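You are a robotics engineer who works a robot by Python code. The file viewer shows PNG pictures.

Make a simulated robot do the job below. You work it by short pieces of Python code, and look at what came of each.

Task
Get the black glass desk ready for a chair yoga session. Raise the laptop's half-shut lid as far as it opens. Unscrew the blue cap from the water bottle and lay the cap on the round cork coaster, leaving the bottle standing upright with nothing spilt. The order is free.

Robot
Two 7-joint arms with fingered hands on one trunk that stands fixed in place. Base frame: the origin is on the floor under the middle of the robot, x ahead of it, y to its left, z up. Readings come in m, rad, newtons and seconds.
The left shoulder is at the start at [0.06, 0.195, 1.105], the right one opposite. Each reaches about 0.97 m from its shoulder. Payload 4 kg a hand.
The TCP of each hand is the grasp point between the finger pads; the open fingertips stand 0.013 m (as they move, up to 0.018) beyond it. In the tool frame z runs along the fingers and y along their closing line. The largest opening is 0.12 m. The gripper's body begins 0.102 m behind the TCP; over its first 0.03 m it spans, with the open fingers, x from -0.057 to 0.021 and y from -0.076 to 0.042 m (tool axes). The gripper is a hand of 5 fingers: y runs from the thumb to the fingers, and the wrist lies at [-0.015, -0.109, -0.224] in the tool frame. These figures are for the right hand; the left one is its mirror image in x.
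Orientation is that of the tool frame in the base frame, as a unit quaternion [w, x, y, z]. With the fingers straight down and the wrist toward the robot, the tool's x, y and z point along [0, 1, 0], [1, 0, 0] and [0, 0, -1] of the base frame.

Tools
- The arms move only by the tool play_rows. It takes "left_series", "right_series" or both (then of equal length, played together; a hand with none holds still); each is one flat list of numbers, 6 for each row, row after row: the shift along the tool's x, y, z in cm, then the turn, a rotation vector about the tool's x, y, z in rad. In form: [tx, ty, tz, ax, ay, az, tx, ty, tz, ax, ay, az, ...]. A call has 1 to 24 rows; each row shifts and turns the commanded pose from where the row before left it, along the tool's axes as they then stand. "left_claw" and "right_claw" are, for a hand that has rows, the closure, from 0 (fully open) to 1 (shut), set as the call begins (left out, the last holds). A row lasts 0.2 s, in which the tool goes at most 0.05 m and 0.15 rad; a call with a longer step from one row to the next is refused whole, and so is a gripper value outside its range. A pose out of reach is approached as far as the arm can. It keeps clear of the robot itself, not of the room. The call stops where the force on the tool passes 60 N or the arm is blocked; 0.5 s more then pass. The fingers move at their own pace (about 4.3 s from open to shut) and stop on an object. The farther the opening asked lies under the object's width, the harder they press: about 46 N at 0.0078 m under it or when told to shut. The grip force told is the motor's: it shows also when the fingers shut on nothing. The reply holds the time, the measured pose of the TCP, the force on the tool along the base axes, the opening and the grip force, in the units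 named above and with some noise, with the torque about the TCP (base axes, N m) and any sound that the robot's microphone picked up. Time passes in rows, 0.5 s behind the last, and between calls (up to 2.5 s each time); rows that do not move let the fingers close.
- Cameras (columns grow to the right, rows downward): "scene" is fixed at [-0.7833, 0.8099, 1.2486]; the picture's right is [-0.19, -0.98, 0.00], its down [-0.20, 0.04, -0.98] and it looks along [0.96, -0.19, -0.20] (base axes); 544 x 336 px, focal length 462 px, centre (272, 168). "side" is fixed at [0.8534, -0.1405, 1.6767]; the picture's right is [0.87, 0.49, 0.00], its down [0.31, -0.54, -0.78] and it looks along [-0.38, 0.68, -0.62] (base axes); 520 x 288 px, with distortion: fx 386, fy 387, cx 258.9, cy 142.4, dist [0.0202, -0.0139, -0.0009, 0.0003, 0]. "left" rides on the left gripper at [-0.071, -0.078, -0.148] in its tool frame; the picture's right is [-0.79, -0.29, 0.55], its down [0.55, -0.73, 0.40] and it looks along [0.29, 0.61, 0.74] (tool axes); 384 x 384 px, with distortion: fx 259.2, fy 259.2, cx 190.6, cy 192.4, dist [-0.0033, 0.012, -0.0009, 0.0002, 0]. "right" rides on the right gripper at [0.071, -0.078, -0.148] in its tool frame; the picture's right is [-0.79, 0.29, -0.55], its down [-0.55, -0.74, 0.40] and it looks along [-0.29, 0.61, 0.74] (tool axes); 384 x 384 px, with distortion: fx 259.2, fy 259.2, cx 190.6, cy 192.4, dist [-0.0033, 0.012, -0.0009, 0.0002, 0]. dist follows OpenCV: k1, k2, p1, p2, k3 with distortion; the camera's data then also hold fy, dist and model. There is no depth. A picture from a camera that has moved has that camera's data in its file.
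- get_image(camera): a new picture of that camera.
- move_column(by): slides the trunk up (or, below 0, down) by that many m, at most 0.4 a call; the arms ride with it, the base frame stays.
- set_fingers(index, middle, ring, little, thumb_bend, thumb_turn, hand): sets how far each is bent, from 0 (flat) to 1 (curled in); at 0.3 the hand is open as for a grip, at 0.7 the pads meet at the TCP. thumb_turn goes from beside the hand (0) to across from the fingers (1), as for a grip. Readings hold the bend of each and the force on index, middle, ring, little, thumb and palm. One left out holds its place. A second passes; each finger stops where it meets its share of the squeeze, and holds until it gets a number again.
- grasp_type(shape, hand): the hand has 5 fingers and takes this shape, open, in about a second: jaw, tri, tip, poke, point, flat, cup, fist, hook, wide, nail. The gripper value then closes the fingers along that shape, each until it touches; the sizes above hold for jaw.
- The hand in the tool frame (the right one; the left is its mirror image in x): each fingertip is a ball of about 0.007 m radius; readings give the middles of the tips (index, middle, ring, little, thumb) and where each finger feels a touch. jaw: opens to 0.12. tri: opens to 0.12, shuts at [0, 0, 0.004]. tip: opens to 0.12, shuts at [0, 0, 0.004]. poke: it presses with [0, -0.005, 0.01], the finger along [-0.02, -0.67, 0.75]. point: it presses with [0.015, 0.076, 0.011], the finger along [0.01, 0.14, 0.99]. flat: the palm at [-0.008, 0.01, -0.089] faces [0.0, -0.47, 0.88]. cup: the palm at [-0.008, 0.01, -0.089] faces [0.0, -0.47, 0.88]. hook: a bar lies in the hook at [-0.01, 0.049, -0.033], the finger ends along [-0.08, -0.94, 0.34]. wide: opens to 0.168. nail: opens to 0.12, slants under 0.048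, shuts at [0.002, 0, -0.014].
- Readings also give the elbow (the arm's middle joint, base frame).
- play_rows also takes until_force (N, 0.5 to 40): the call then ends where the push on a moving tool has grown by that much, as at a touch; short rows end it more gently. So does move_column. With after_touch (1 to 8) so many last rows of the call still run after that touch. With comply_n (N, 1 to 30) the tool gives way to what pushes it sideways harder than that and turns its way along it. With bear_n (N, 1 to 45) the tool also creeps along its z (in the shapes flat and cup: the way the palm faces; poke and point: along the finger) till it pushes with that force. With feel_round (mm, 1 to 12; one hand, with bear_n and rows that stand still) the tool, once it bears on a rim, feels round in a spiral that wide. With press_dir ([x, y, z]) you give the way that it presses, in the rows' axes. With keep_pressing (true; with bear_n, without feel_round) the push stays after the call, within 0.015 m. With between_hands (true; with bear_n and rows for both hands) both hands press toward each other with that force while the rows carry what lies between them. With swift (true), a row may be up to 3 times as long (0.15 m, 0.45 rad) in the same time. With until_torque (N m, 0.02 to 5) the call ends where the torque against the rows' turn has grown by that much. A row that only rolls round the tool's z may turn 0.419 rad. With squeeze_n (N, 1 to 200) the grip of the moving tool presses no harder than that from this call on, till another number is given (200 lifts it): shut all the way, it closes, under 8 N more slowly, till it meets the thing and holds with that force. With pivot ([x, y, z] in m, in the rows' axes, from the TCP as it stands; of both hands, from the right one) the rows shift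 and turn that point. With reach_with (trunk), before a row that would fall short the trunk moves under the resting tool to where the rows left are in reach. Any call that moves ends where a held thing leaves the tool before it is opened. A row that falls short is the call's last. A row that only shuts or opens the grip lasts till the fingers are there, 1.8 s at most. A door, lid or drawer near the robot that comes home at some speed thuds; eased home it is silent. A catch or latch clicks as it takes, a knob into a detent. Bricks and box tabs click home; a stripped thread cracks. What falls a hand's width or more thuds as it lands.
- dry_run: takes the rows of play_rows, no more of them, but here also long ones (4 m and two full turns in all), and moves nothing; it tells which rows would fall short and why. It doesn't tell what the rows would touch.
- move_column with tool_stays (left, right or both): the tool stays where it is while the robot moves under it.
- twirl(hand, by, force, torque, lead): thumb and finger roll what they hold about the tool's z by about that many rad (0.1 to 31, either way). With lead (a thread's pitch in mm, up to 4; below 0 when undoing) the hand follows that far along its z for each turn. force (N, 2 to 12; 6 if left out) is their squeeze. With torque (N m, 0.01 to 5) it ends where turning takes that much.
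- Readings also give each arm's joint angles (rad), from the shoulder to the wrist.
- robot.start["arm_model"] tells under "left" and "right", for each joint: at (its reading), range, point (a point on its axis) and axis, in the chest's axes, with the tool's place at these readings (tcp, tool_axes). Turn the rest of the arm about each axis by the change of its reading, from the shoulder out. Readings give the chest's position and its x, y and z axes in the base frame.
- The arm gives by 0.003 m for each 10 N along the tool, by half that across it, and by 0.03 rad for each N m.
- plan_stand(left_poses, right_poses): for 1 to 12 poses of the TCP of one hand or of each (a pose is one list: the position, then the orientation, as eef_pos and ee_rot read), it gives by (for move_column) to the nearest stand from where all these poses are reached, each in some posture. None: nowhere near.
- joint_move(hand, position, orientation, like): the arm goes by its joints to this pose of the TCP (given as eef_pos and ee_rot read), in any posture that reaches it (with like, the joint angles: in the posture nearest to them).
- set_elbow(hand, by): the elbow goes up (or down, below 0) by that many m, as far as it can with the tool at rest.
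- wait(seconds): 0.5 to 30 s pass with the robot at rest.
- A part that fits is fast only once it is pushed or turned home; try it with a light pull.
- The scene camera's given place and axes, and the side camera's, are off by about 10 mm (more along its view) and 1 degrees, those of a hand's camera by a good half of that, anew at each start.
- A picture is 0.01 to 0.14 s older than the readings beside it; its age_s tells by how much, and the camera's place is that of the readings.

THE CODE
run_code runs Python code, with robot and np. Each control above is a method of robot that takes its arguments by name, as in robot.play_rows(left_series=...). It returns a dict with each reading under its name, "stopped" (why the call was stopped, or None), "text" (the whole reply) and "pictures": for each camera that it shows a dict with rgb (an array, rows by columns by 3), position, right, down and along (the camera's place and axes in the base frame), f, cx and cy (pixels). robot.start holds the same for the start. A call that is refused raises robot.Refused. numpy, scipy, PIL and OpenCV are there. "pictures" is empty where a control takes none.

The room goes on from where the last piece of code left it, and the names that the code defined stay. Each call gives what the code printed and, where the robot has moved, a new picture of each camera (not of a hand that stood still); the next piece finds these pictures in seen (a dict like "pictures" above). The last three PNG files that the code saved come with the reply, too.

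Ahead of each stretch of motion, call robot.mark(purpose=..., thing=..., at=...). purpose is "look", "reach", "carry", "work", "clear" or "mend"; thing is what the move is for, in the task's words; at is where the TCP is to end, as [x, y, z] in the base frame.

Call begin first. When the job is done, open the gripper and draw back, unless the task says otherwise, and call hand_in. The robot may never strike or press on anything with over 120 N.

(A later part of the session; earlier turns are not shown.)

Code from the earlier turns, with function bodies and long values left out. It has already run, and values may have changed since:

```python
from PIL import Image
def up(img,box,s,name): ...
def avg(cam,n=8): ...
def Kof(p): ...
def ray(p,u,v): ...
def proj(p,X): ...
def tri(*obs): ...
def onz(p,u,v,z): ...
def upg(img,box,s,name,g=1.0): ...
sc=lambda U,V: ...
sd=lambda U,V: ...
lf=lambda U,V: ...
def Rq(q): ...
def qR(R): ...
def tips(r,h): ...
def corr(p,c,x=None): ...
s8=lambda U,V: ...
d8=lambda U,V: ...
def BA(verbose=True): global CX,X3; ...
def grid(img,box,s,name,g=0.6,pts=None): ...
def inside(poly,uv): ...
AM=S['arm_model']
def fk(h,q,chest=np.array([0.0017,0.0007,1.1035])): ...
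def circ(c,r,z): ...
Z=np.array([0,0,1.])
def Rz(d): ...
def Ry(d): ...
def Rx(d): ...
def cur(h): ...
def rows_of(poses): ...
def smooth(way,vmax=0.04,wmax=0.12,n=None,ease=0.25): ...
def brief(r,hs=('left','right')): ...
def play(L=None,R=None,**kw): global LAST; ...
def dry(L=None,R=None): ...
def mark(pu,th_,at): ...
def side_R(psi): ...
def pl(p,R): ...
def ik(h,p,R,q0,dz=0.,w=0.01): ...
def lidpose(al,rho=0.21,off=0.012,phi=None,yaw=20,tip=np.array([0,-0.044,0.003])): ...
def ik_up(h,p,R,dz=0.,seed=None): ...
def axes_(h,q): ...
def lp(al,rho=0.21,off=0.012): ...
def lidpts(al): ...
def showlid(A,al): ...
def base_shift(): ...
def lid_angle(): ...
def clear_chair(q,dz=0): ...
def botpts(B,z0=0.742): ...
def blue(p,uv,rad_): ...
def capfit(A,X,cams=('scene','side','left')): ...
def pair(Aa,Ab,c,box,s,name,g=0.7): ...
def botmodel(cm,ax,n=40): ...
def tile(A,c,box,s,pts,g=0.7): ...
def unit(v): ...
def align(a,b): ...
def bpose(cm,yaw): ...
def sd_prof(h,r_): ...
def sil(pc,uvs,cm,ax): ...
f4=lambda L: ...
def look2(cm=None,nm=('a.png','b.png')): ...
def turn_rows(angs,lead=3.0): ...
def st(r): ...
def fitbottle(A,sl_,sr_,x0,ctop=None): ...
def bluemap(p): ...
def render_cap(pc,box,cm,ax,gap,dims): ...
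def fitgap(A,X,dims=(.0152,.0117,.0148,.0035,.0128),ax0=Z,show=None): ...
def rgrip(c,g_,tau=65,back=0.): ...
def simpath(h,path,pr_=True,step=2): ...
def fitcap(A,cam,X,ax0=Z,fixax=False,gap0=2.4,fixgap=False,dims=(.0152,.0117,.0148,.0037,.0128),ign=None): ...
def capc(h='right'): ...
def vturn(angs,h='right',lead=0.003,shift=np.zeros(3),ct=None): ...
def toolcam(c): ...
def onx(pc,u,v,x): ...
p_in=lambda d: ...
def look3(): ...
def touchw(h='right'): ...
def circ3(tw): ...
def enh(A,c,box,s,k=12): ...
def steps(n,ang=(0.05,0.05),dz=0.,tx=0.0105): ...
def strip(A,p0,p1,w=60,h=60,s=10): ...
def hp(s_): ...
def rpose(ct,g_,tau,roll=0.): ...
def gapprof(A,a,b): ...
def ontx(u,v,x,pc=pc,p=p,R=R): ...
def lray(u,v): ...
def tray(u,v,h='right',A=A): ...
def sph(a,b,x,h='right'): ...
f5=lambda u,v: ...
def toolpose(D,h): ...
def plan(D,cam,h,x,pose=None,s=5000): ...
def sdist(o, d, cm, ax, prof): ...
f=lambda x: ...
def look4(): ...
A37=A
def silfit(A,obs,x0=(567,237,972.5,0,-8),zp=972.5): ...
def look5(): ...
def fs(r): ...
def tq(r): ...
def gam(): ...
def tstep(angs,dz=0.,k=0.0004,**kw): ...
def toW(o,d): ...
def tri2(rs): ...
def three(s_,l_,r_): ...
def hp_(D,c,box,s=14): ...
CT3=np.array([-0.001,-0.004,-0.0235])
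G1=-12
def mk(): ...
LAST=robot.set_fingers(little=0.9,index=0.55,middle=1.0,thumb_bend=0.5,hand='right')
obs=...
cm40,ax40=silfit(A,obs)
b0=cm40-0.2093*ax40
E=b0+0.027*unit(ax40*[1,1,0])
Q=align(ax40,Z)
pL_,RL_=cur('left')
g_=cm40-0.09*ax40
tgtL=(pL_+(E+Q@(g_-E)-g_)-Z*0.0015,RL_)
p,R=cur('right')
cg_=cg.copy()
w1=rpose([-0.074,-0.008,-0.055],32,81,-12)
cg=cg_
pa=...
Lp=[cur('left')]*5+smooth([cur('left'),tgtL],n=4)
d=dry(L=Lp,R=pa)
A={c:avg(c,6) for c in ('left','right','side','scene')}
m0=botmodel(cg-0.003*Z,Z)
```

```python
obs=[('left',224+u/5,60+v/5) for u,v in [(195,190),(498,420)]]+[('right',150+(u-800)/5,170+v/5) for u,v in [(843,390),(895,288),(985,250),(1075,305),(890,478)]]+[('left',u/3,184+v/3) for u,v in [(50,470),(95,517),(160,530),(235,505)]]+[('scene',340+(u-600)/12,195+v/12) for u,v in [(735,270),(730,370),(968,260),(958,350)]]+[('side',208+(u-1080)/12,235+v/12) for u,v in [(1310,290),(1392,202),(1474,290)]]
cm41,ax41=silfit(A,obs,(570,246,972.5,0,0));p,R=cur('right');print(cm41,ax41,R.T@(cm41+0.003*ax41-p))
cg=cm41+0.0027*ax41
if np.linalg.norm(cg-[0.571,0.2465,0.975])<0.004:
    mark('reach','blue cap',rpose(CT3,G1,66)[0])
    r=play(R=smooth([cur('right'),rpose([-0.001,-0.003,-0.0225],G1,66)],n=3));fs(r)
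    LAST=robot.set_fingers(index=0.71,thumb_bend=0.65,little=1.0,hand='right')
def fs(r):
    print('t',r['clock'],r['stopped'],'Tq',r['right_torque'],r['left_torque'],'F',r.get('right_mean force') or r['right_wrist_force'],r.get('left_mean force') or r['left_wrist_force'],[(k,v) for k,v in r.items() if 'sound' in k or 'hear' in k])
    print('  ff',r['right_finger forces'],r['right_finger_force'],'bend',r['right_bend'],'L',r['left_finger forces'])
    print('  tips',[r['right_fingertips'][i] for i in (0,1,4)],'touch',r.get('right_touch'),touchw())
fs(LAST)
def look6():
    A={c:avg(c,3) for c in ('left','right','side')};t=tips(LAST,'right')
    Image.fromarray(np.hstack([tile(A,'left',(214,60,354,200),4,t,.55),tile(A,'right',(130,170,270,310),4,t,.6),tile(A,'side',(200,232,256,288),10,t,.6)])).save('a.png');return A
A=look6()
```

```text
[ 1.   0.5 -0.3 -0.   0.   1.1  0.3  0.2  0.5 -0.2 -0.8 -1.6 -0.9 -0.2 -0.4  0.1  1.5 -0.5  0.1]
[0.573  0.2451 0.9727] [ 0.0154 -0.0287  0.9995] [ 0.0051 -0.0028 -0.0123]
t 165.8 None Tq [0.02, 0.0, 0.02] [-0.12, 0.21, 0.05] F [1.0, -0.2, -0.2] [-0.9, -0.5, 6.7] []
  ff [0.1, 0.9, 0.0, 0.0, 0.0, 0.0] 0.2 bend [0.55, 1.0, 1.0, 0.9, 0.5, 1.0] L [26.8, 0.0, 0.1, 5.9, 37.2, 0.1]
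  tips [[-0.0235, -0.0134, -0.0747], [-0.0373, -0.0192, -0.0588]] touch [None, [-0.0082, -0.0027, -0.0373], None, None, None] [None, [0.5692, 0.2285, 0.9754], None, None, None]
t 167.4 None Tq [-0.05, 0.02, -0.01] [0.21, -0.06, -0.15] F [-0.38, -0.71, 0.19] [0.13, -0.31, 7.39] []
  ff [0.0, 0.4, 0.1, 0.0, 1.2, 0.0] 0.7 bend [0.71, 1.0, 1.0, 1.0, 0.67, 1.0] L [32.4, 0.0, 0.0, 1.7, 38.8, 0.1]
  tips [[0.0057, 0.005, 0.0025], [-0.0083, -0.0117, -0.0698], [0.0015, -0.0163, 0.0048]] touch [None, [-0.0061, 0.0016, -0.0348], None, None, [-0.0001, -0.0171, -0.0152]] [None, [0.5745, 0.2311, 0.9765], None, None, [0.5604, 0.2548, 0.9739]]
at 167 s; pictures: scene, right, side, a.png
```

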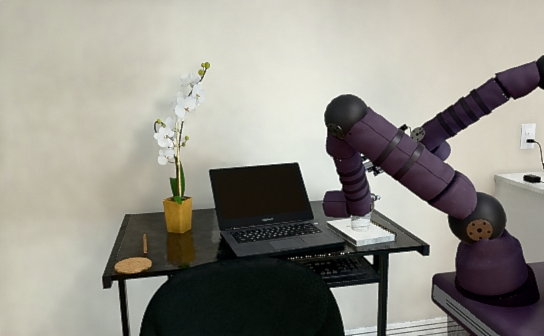

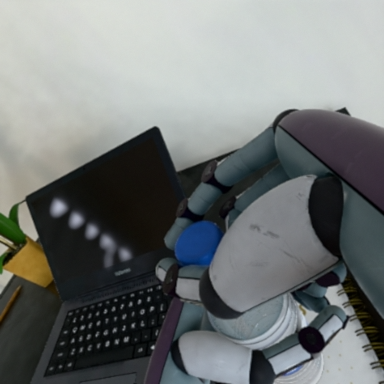

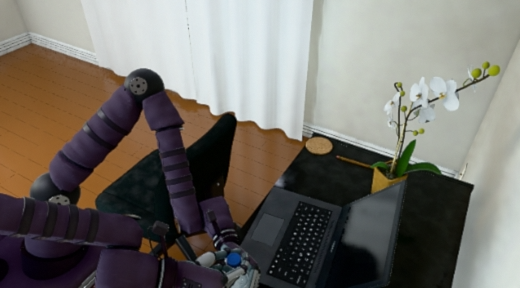

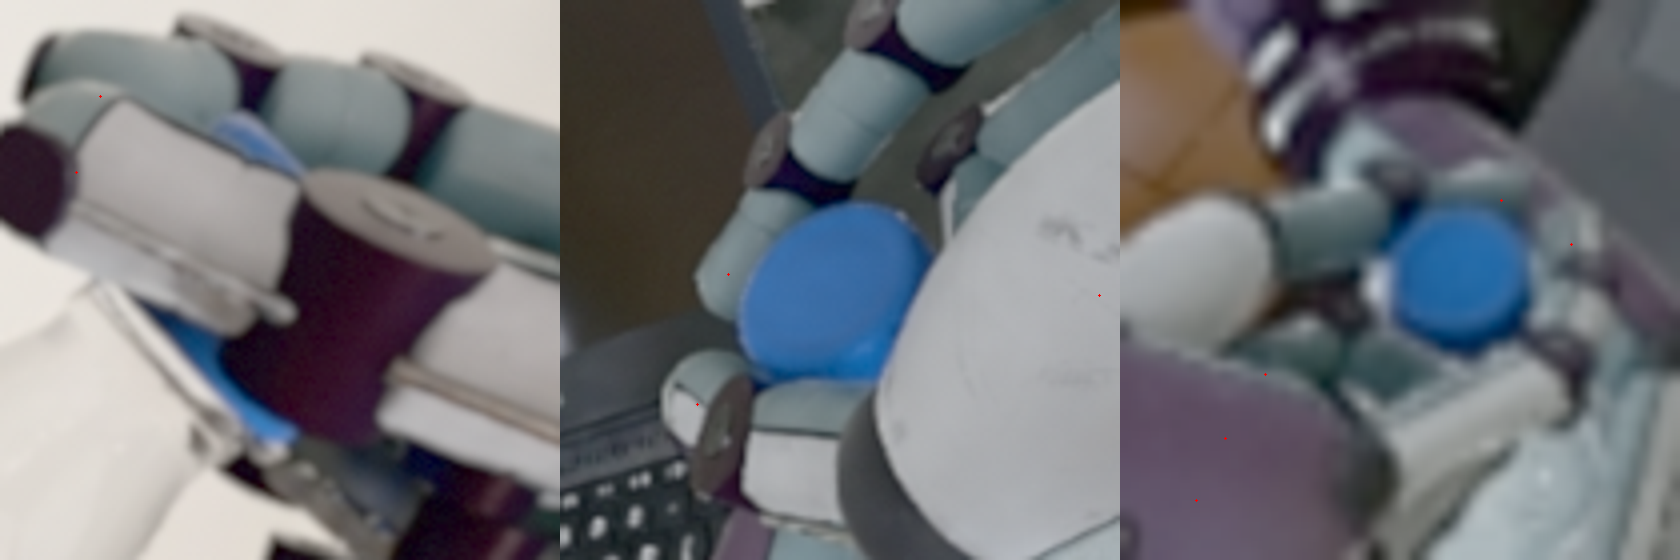

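```python
LAST=robot.set_fingers(index=0.79,thumb_bend=0.73,hand='right');fs(LAST)
A=look6()
```

```text
t 168.5 None Tq [-0.06, -0.08, 0.05] [0.01, 0.43, -0.17] F [-3.83, -0.57, 0.96] [3.39, -0.66, 5.99] []
  ff [16.3, 26.3, 0.1, 0.0, 20.7, 0.0] 31.8 bend [0.73, 1.0, 1.0, 1.0, 0.68, 1.0] L [29.7, 0.0, 0.0, 4.7, 35.1, 0.1]
  tips [[0.0053, 0.0002, -0.0018], [-0.0079, -0.0121, -0.069], [0.0025, -0.011, 0.0042]] touch [[0.0062, 0.0047, -0.0096], [-0.008, 0.0021, -0.0349], None, None, [0.0007, -0.0156, -0.0126]] [[0.5833, 0.2585, 0.9749], [0.5749, 0.2307, 0.9724], None, None, [0.5624, 0.2577, 0.9711]]
at 169 s; pictures: scene, right, side, a.png
```

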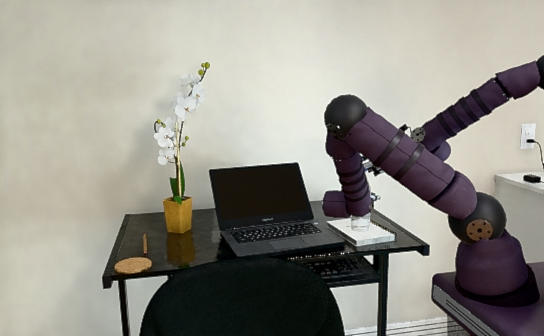

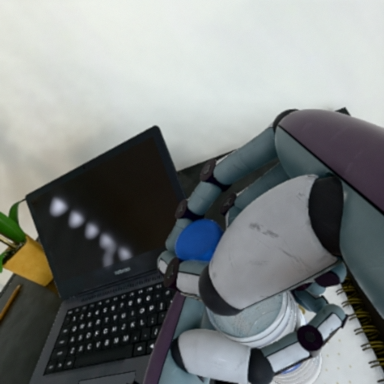

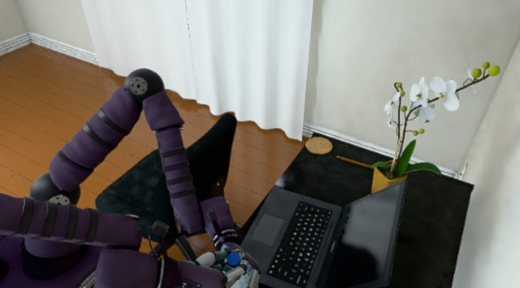

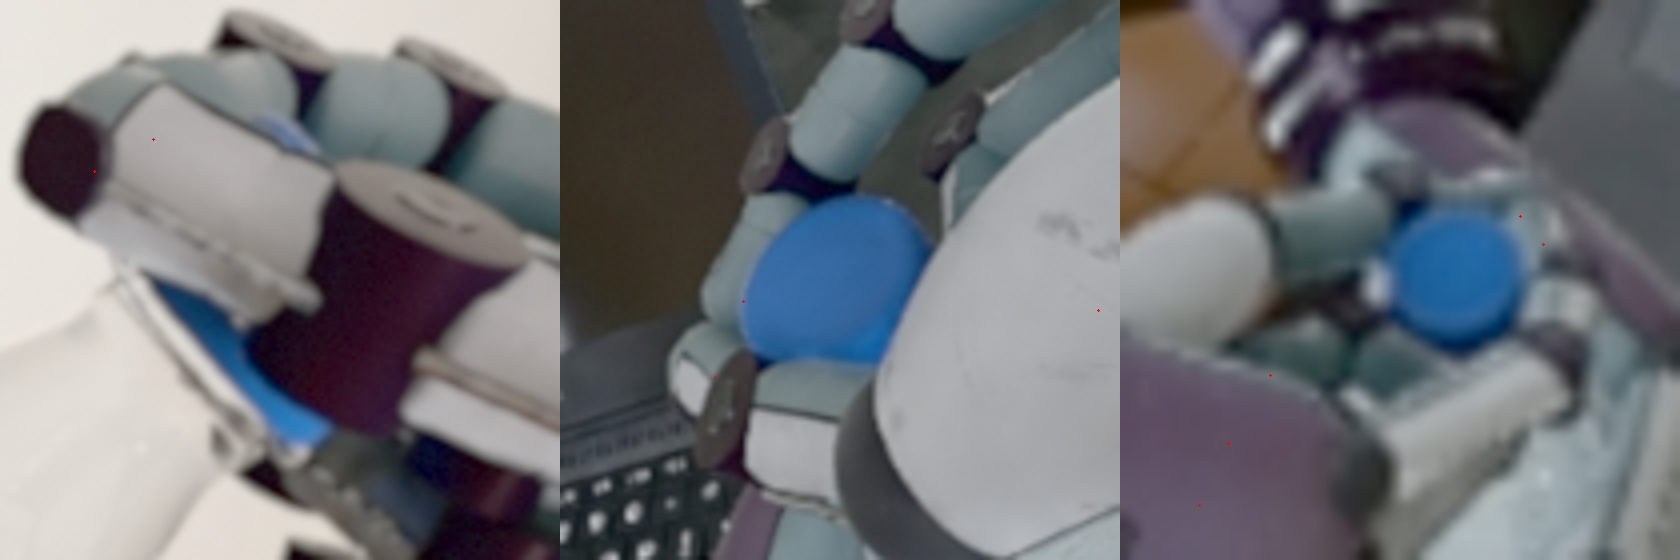

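```python
LAST=robot.set_fingers(index=0.9,thumb_bend=0.8,hand='right');fs(LAST)
A=look6()
```

```text
t 169.4 None Tq [0.09, -0.07, 0.13] [0.01, 0.41, -0.28] F [-3.12, 0.01, -0.03] [2.93, -0.66, 7.15] []
  ff [19.7, 33.0, 0.1, 0.0, 29.7, 0.0] 41.6 bend [0.73, 1.0, 1.0, 1.0, 0.67, 1.0] L [29.1, 0.1, 0.0, 4.7, 35.0, 0.1]
  tips [[0.0049, -0.0003, -0.0027], [-0.0075, -0.0112, -0.0709], [0.0025, -0.0116, 0.0026]] touch [[0.0038, 0.003, -0.0085], [-0.0072, 0.0024, -0.0361], None, None, [0.0019, -0.0153, -0.0131]] [[0.5822, 0.2589, 0.9719], [0.5755, 0.23, 0.9731], None, None, [0.5632, 0.2578, 0.972]]
at 169 s; pictures: scene, side, a.png
```

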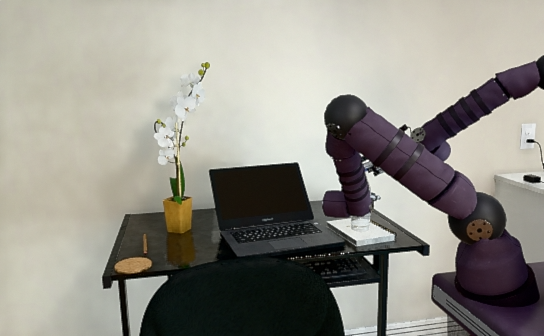

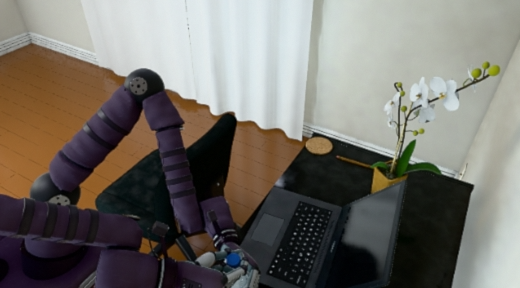

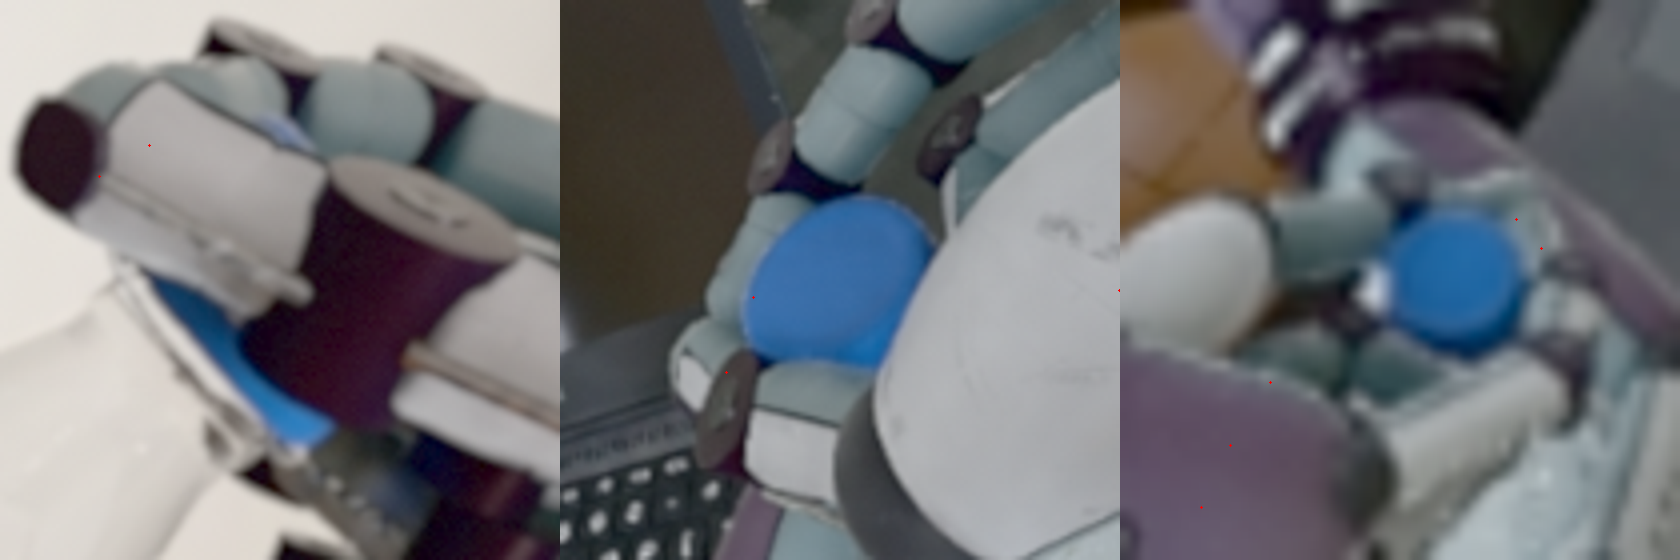

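```python
LAST=robot.set_fingers(middle=0.92,hand='right');fs(LAST)
A=look6()
```

```text
t 170.3 None Tq [-0.26, -0.1, -0.33] [-0.02, 0.68, -0.22] F [-5.43, -1.13, 0.94] [5.46, -0.54, 6.71] []
  ff [29.9, 44.3, 0.0, 0.1, 23.2, 0.0] 48.7 bend [0.72, 0.98, 1.0, 1.0, 0.68, 1.0] L [33.8, 0.1, 0.0, 3.9, 33.3, 0.1]
  tips [[0.0061, 0.0033, -0.0005], [-0.0077, -0.0109, -0.0666], [0.004, -0.008, 0.0028]] touch [[0.006, 0.0093, -0.0084], [-0.0068, 0.0056, -0.035], None, None, [0.0021, -0.0106, -0.011]] [[0.5875, 0.2577, 0.9758], [0.5776, 0.2296, 0.9751], None, None, [0.5672, 0.258, 0.9732]]
at 170 s; pictures: scene, side, a.png
```

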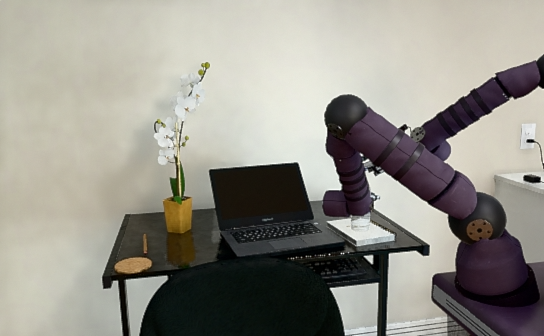

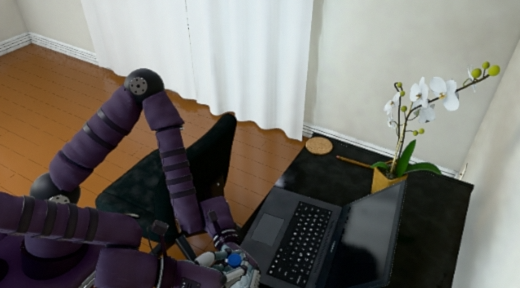

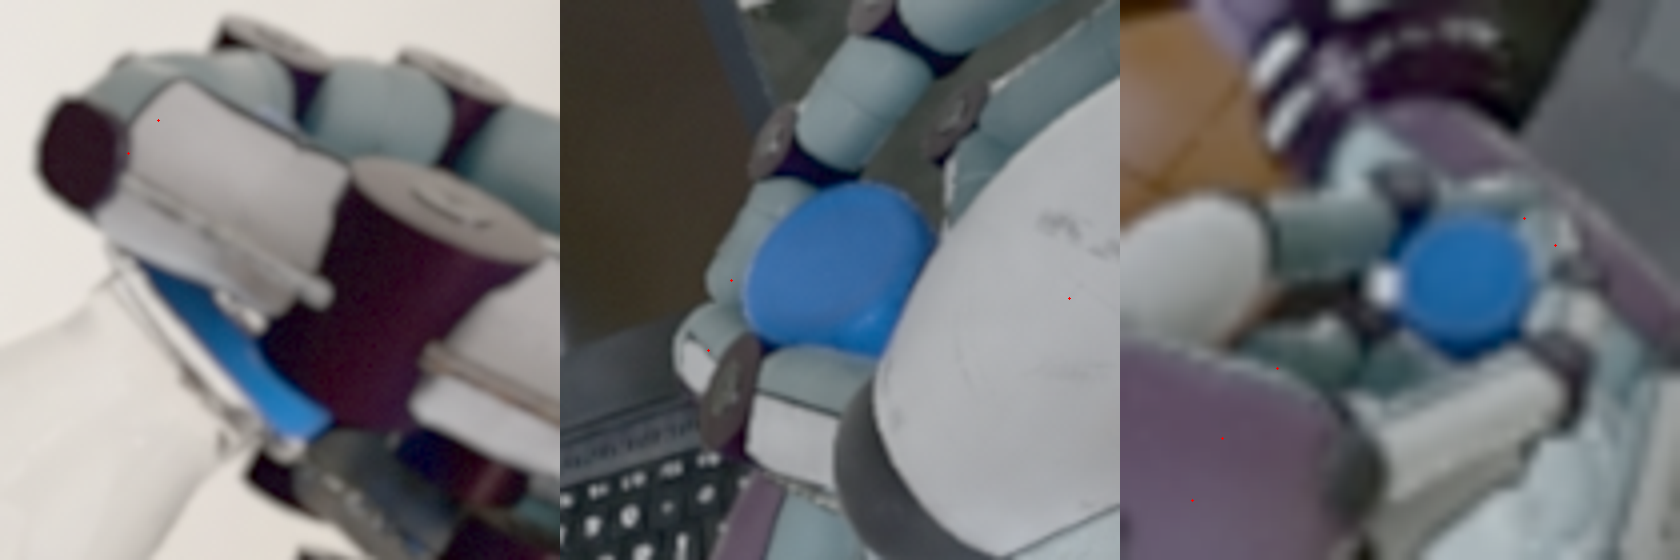

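```python
LAST=robot.set_fingers(middle=0.85,index=0.98,hand='right');fs(LAST)
A=look6()
```

```text
t 171.4 None Tq [-0.25, -0.11, -0.36] [-0.04, 0.72, -0.19] F [-7.9, -1.57, 2.27] [8.87, -1.07, 6.01] []
  ff [28.3, 45.0, 0.0, 0.0, 22.9, 0.1] 48.5 bend [0.72, 0.97, 1.0, 1.0, 0.69, 1.0] L [34.4, 0.0, 0.0, 4.0, 33.1, 0.1]
  tips [[0.0064, 0.0036, -0.0004], [-0.005, -0.0096, -0.0655], [0.004, -0.008, 0.0028]] touch [[0.0056, 0.0097, -0.008], [-0.0076, 0.0073, -0.033], None, None, [0.0012, -0.01, -0.0096]] [[0.5878, 0.2579, 0.9748], [0.5794, 0.2309, 0.9732], None, None, [0.5678, 0.2589, 0.9713]]
at 171 s; pictures: scene, side, a.png
```

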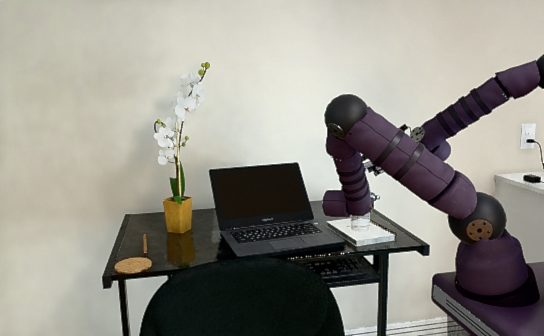

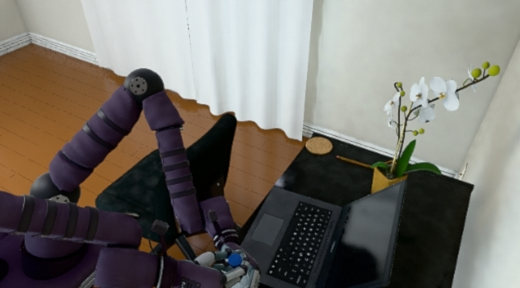

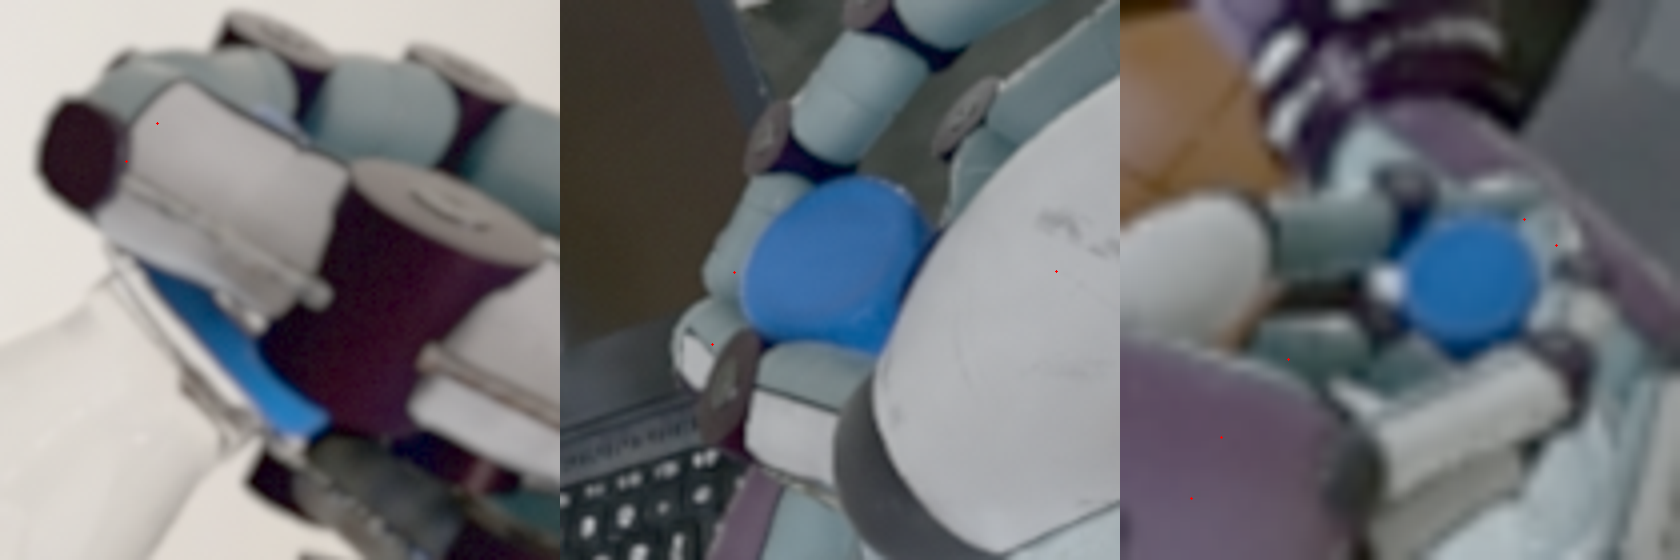

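```python
A42=A
TAU,ROLL=66,0
p,R=cur('right');c=circ3(touchw());CTL=R.T@(np.r_[c,0.975]-p);print(c,CTL)
mark('work','blue cap',p)
r=play(R=vturn([0.06,0.08,0.08,0.06],ct=CTL,lead=0,shift=np.array([-0.0035,-0.0005,0])));fs(r);print('gam',gam(),tq(r))
A=look6();Image.fromarray(tile(A,'left',(0,0,384,384),2,None,.8)).save('b.png')
```

```text
[0.5774 0.2466] [ 0.0003  0.002  -0.0202]
t 172.6 None Tq [-0.2, -0.07, -0.74] [0.01, 0.57, 0.25] F [-6.9, -0.3, 0.8] [7.7, -1.2, 6.6] []
  ff [21.2, 36.4, 0.0, 0.0, 25.0, 0.0] 42.1 bend [0.71, 0.97, 1.0, 1.0, 0.69, 1.0] L [32.5, 0.0, 0.0, 4.0, 33.2, 0.1]
  tips [[0.0064, 0.007, -0.0006], [-0.0047, -0.0108, -0.0654], [0.0059, -0.0056, 0.0023]] touch [[0.0059, 0.0096, -0.0059], [-0.0067, 0.0053, -0.0334], None, None, [0.0041, -0.0088, -0.0115]] [[0.5803, 0.2609, 0.9751], [0.5776, 0.2304, 0.975], None, None, [0.5622, 0.2541, 0.9758]]
gam 3.0 [-0.19 -0.01 -0.61]
at 173 s; pictures: scene, right, side, a.png, b.png
```

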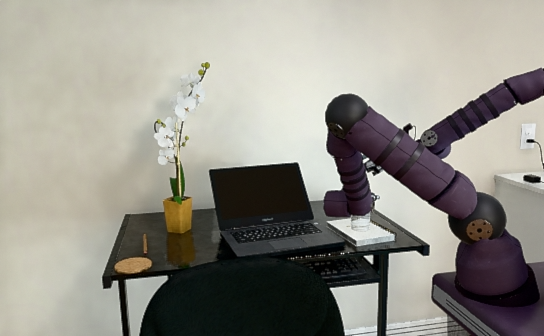

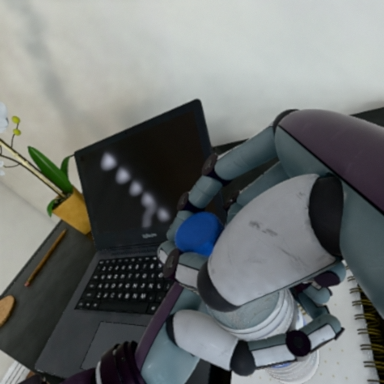

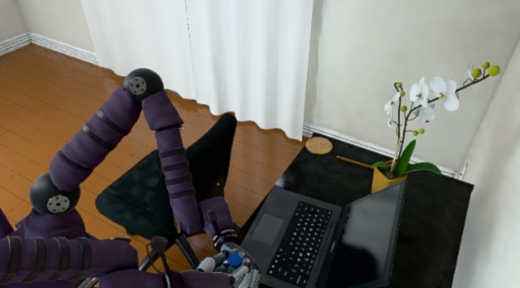

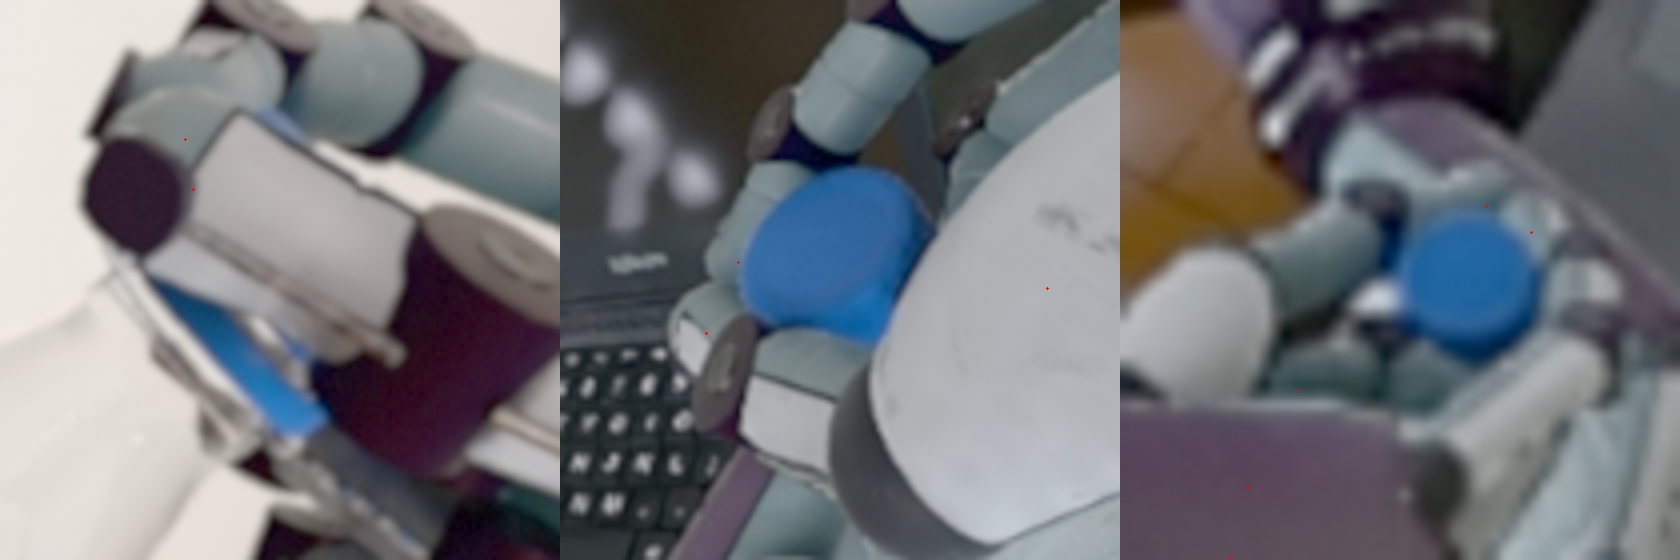

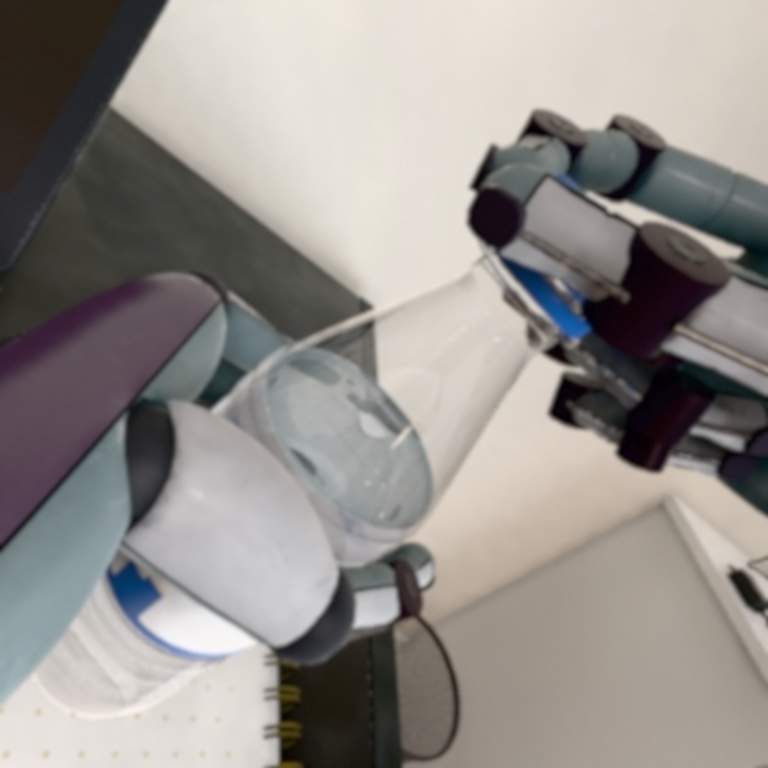

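```python
A43=A
p,R=cur('right');c=circ3(touchw());CTL=R.T@(np.r_[c,0.975]-p);print(c,CTL)
r=play(R=vturn([0.06,0.08,0.06],ct=CTL,lead=0,shift=np.array([-0.003,0.0,0])));fs(r);print('gam',gam(),tq(r))
A=look6();Image.fromarray(np.hstack([tile(D,'left',(0,234,150,384),3,None,.8) for D in (A42,A43,A)])).save('b.png')
Image.fromarray(np.hstack([enh(D,'right',(165,200,235,270),8) for D in (A42,A43,A)])).save('c.png')
```

```text
[0.5752 0.2461] [-0.0002  0.0038 -0.019 ]
t 173.8 None Tq [-0.06, -0.05, -0.43] [0.17, 0.02, 0.31] F [-1.9, -0.5, 0.0] [3.9, -1.2, 8.7] []
  ff [20.1, 31.5, 0.0, 0.0, 22.1, 0.1] 36.5 bend [0.71, 0.96, 1.0, 1.0, 0.71, 1.0] L [30.0, 0.1, 0.0, 2.9, 34.3, 0.0]
  tips [[0.0075, 0.0086, 0.0005], [-0.0056, -0.0108, -0.0627], [0.0076, -0.0051, 0.0025]] touch [[0.0072, 0.013, -0.0071], [-0.0063, 0.0032, -0.0325], None, None, [0.0049, -0.0079, -0.0096]] [[0.579, 0.2606, 0.9755], [0.5768, 0.2304, 0.9737], None, None, [0.5596, 0.2522, 0.9744]]
gam 14.7 [-0.06 -0.04 -0.4 ]
at 174 s; pictures: scene, right, side, a.png, b.png, c.png
```

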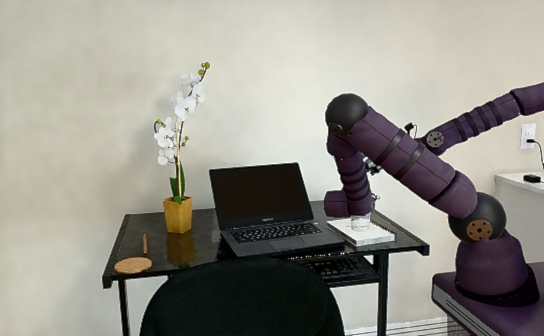

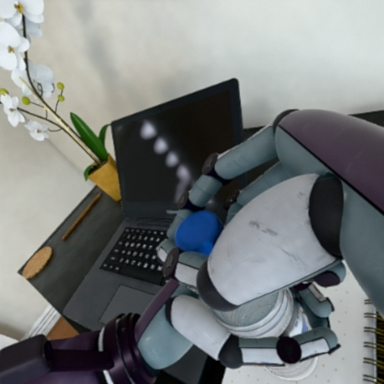

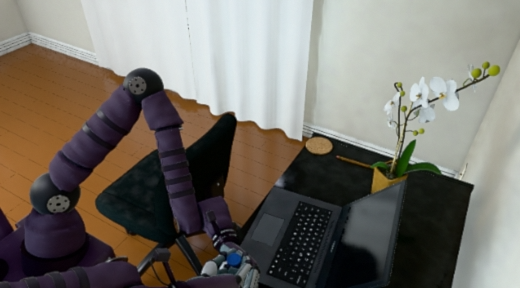

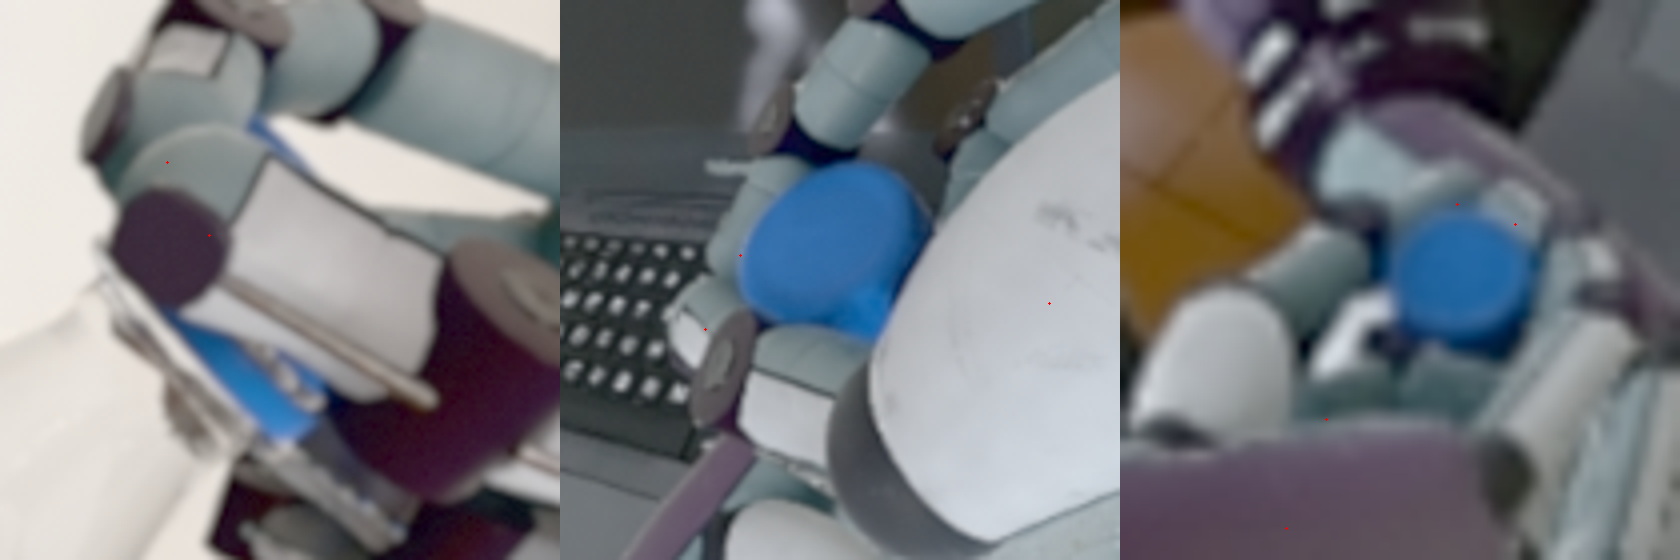

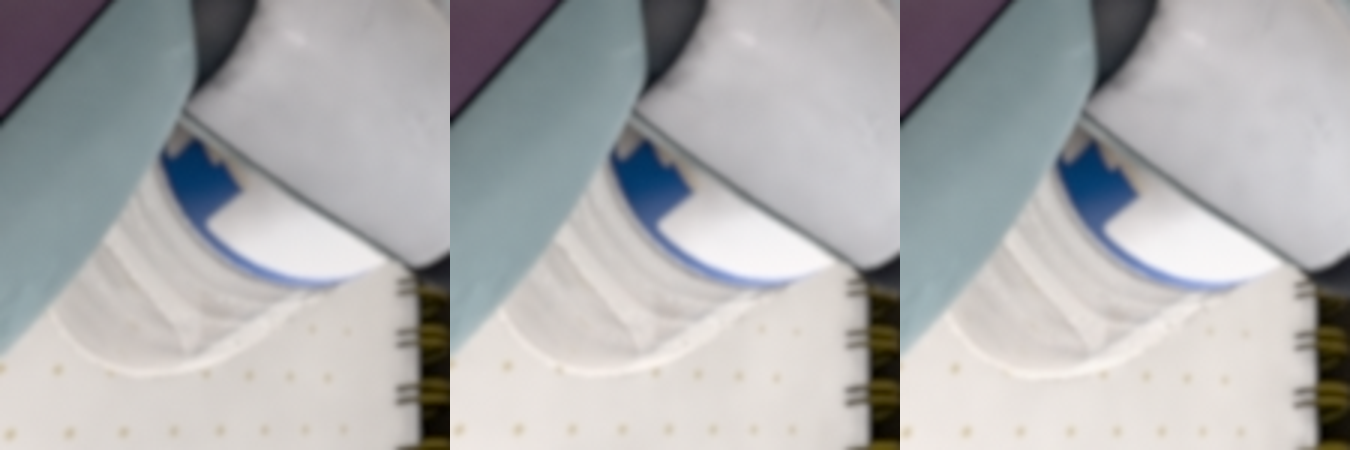

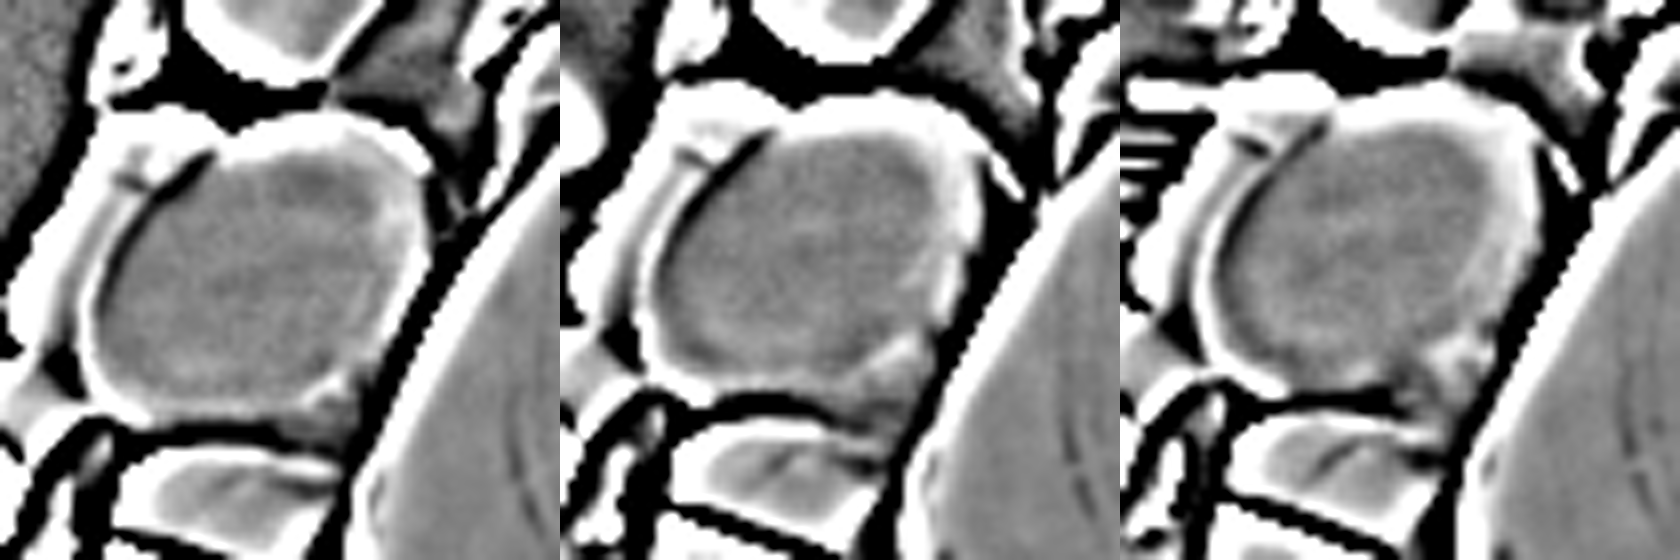

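```python
A44=A
p,R=cur('right');c=circ3(touchw());CTL=R.T@(np.r_[c,0.975]-p);print(c,CTL)
pa=vturn([0.07,0.11,0.11,0.11,0.11,0.07],ct=CTL,lead=0.003,shift=np.array([-0.001,0.0,0]));d=dry(R=pa);print(d)
if d.startswith('every'):
    r=play(R=pa);fs(r);print('gam',gam(),tq(r),r['right_joint angles'])
A=look6();Image.fromarray(tile(A,'left',(0,0,384,384),2,None,.8)).save('b.png')
```

```text
[0.5736 0.2459] [ 0.0014  0.004  -0.0186]
every row is in reach
right fingertips at the last pose, as now bent (base frame): [[0.561, 0.263, 0.974], [0.596, 0.208, 0.988], [0.608, 0.194, 0.976], [0.616, 0.189, 0.968], [0.551, 0.255, 0.973]]
t 175.7 None Tq [-0.13, -0.14, -0.62] [0.09, 0.34, 0.32] F [-3.6, -1.3, -0.1] [5.2, 0.2, 6.7] []
  ff [22.8, 35.2, 0.0, 0.0, 23.2, 0.0] 40.4 bend [0.7, 0.96, 1.0, 1.0, 0.71, 0.99] L [31.8, 0.0, 0.0, 4.9, 35.1, 0.1]
  tips [[0.0075, 0.0092, 0.0008], [-0.0054, -0.0114, -0.0613], [0.0071, -0.0041, 0.0025]] touch [[0.0073, 0.0138, -0.0061], [-0.0071, 0.0096, -0.032], None, None, [0.0062, -0.0072, -0.0103]] [[0.57, 0.2632, 0.9757], [0.5889, 0.2401, 0.9733], None, None, [0.5589, 0.2448, 0.9764]]
gam 47.5 [-0.14 -0.11 -0.57] [0.213, 1.421, 1.515, 1.36, -0.792, 0.853, 0.517]
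at 176 s; pictures: scene, right, side, a.png, b.png
```

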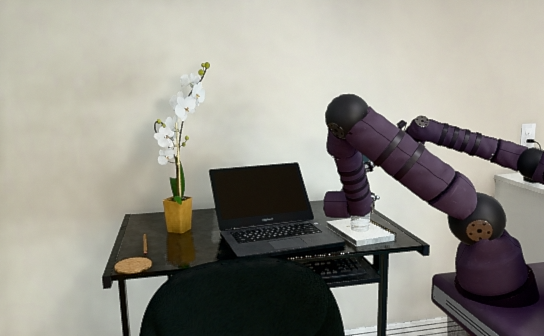

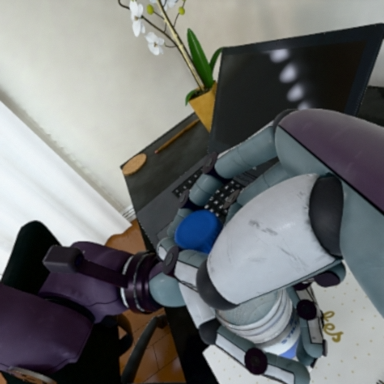

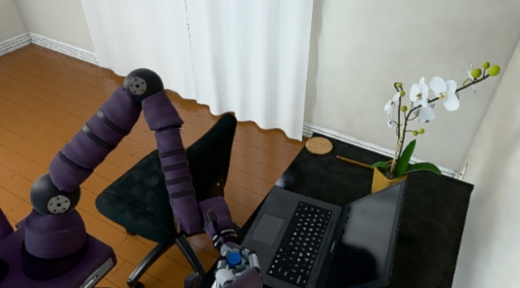

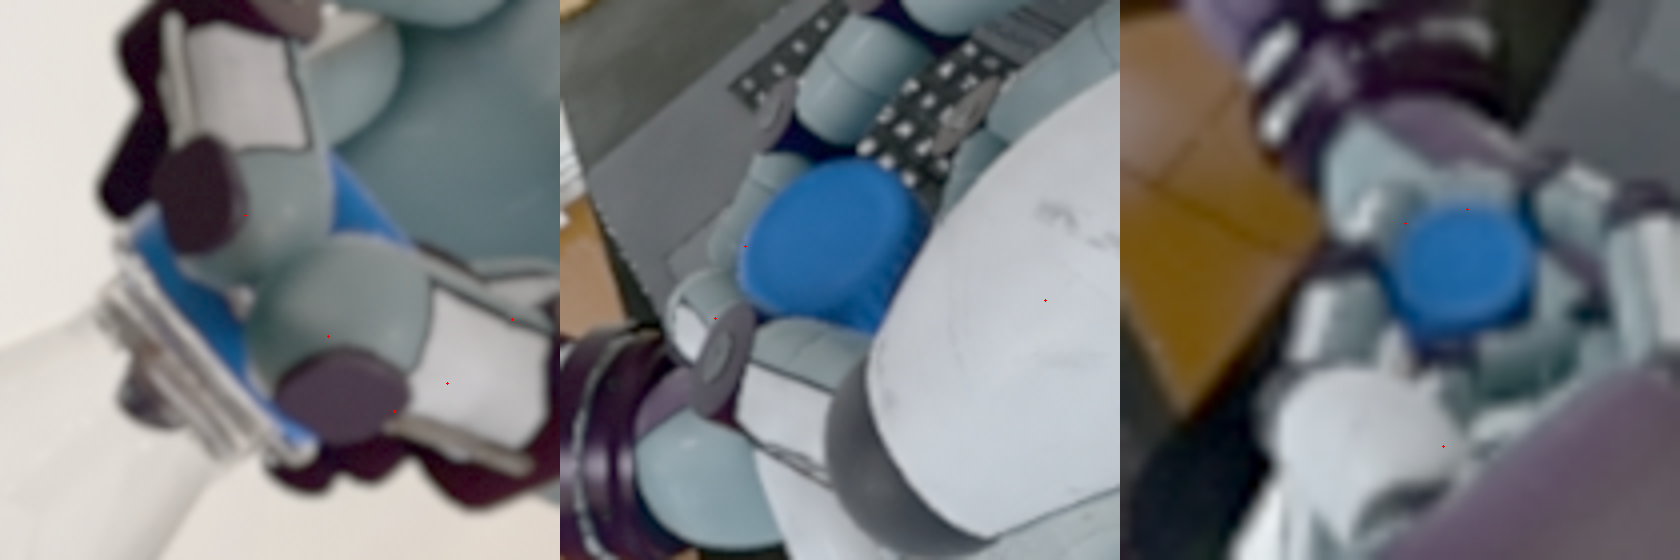

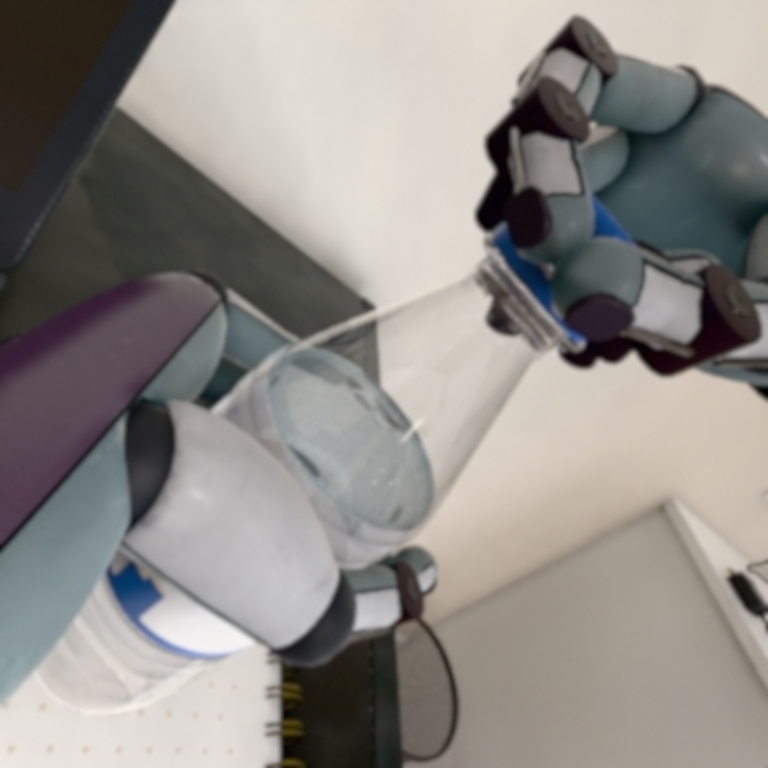

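```python
mark('mend','blue cap',cur('right')[0])
LAST=robot.set_fingers(index=0.67,thumb_bend=0.64,middle=1.0,hand='right');fs(LAST)
if sum(LAST['right_finger forces'])<6:
    LAST=robot.set_fingers(thumb_bend=0.47,hand='right');fs(LAST)
A={c:avg(c,6) for c in ('left','right','side','scene')};A45=A
m0=botmodel(cg-0.003*Z,Z)
Image.fromarray(np.hstack([tile(A,'left',(224,60,384,220),5,m0,.55),tile(A,'right',(150,170,310,330),5,m0,.6)])).save('a.png')
Image.fromarray(np.hstack([tile(A,'left',(0,184,200,384),3,m0,.9),tile(A,'scene',(340,195,380,245),12,m0,1.2),tile(A,'side',(208,235,258,285),12,m0,.6)])).save('b.png')
```

```text
t 177.0 None Tq [-0.05, -0.05, 0.03] [0.21, -0.11, -0.04] F [-0.84, -0.45, -0.15] [0.63, -0.4, 7.15] []
  ff [0.1, 0.1, 0.0, 0.1, 0.0, 0.0] 0.0 bend [0.67, 1.0, 1.0, 1.0, 0.64, 1.0] L [30.0, 0.1, 0.0, 2.6, 35.9, 0.0]
  tips [[0.006, 0.012, 0.0051], [-0.0096, -0.0115, -0.0685], [0.0037, -0.0174, 0.0041]] touch None []
t 177.9 None Tq [-0.04, -0.03, 0.0] [0.13, -0.09, -0.04] F [-0.02, 0.17, -0.04] [2.04, 0.04, 9.39] []
  ff [0.1, 0.0, 0.0, 0.0, 0.0, 0.1] 0.1 bend [0.67, 1.0, 1.0, 1.0, 0.47, 1.0] L [29.4, 0.1, 0.1, 3.7, 36.0, 0.1]
  tips [[0.006, 0.012, 0.0051], [-0.0096, -0.0115, -0.0685], [0.0016, -0.0424, 0.0047]] touch None []
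at 178 s; pictures: scene, right, side, a.png, b.png
```

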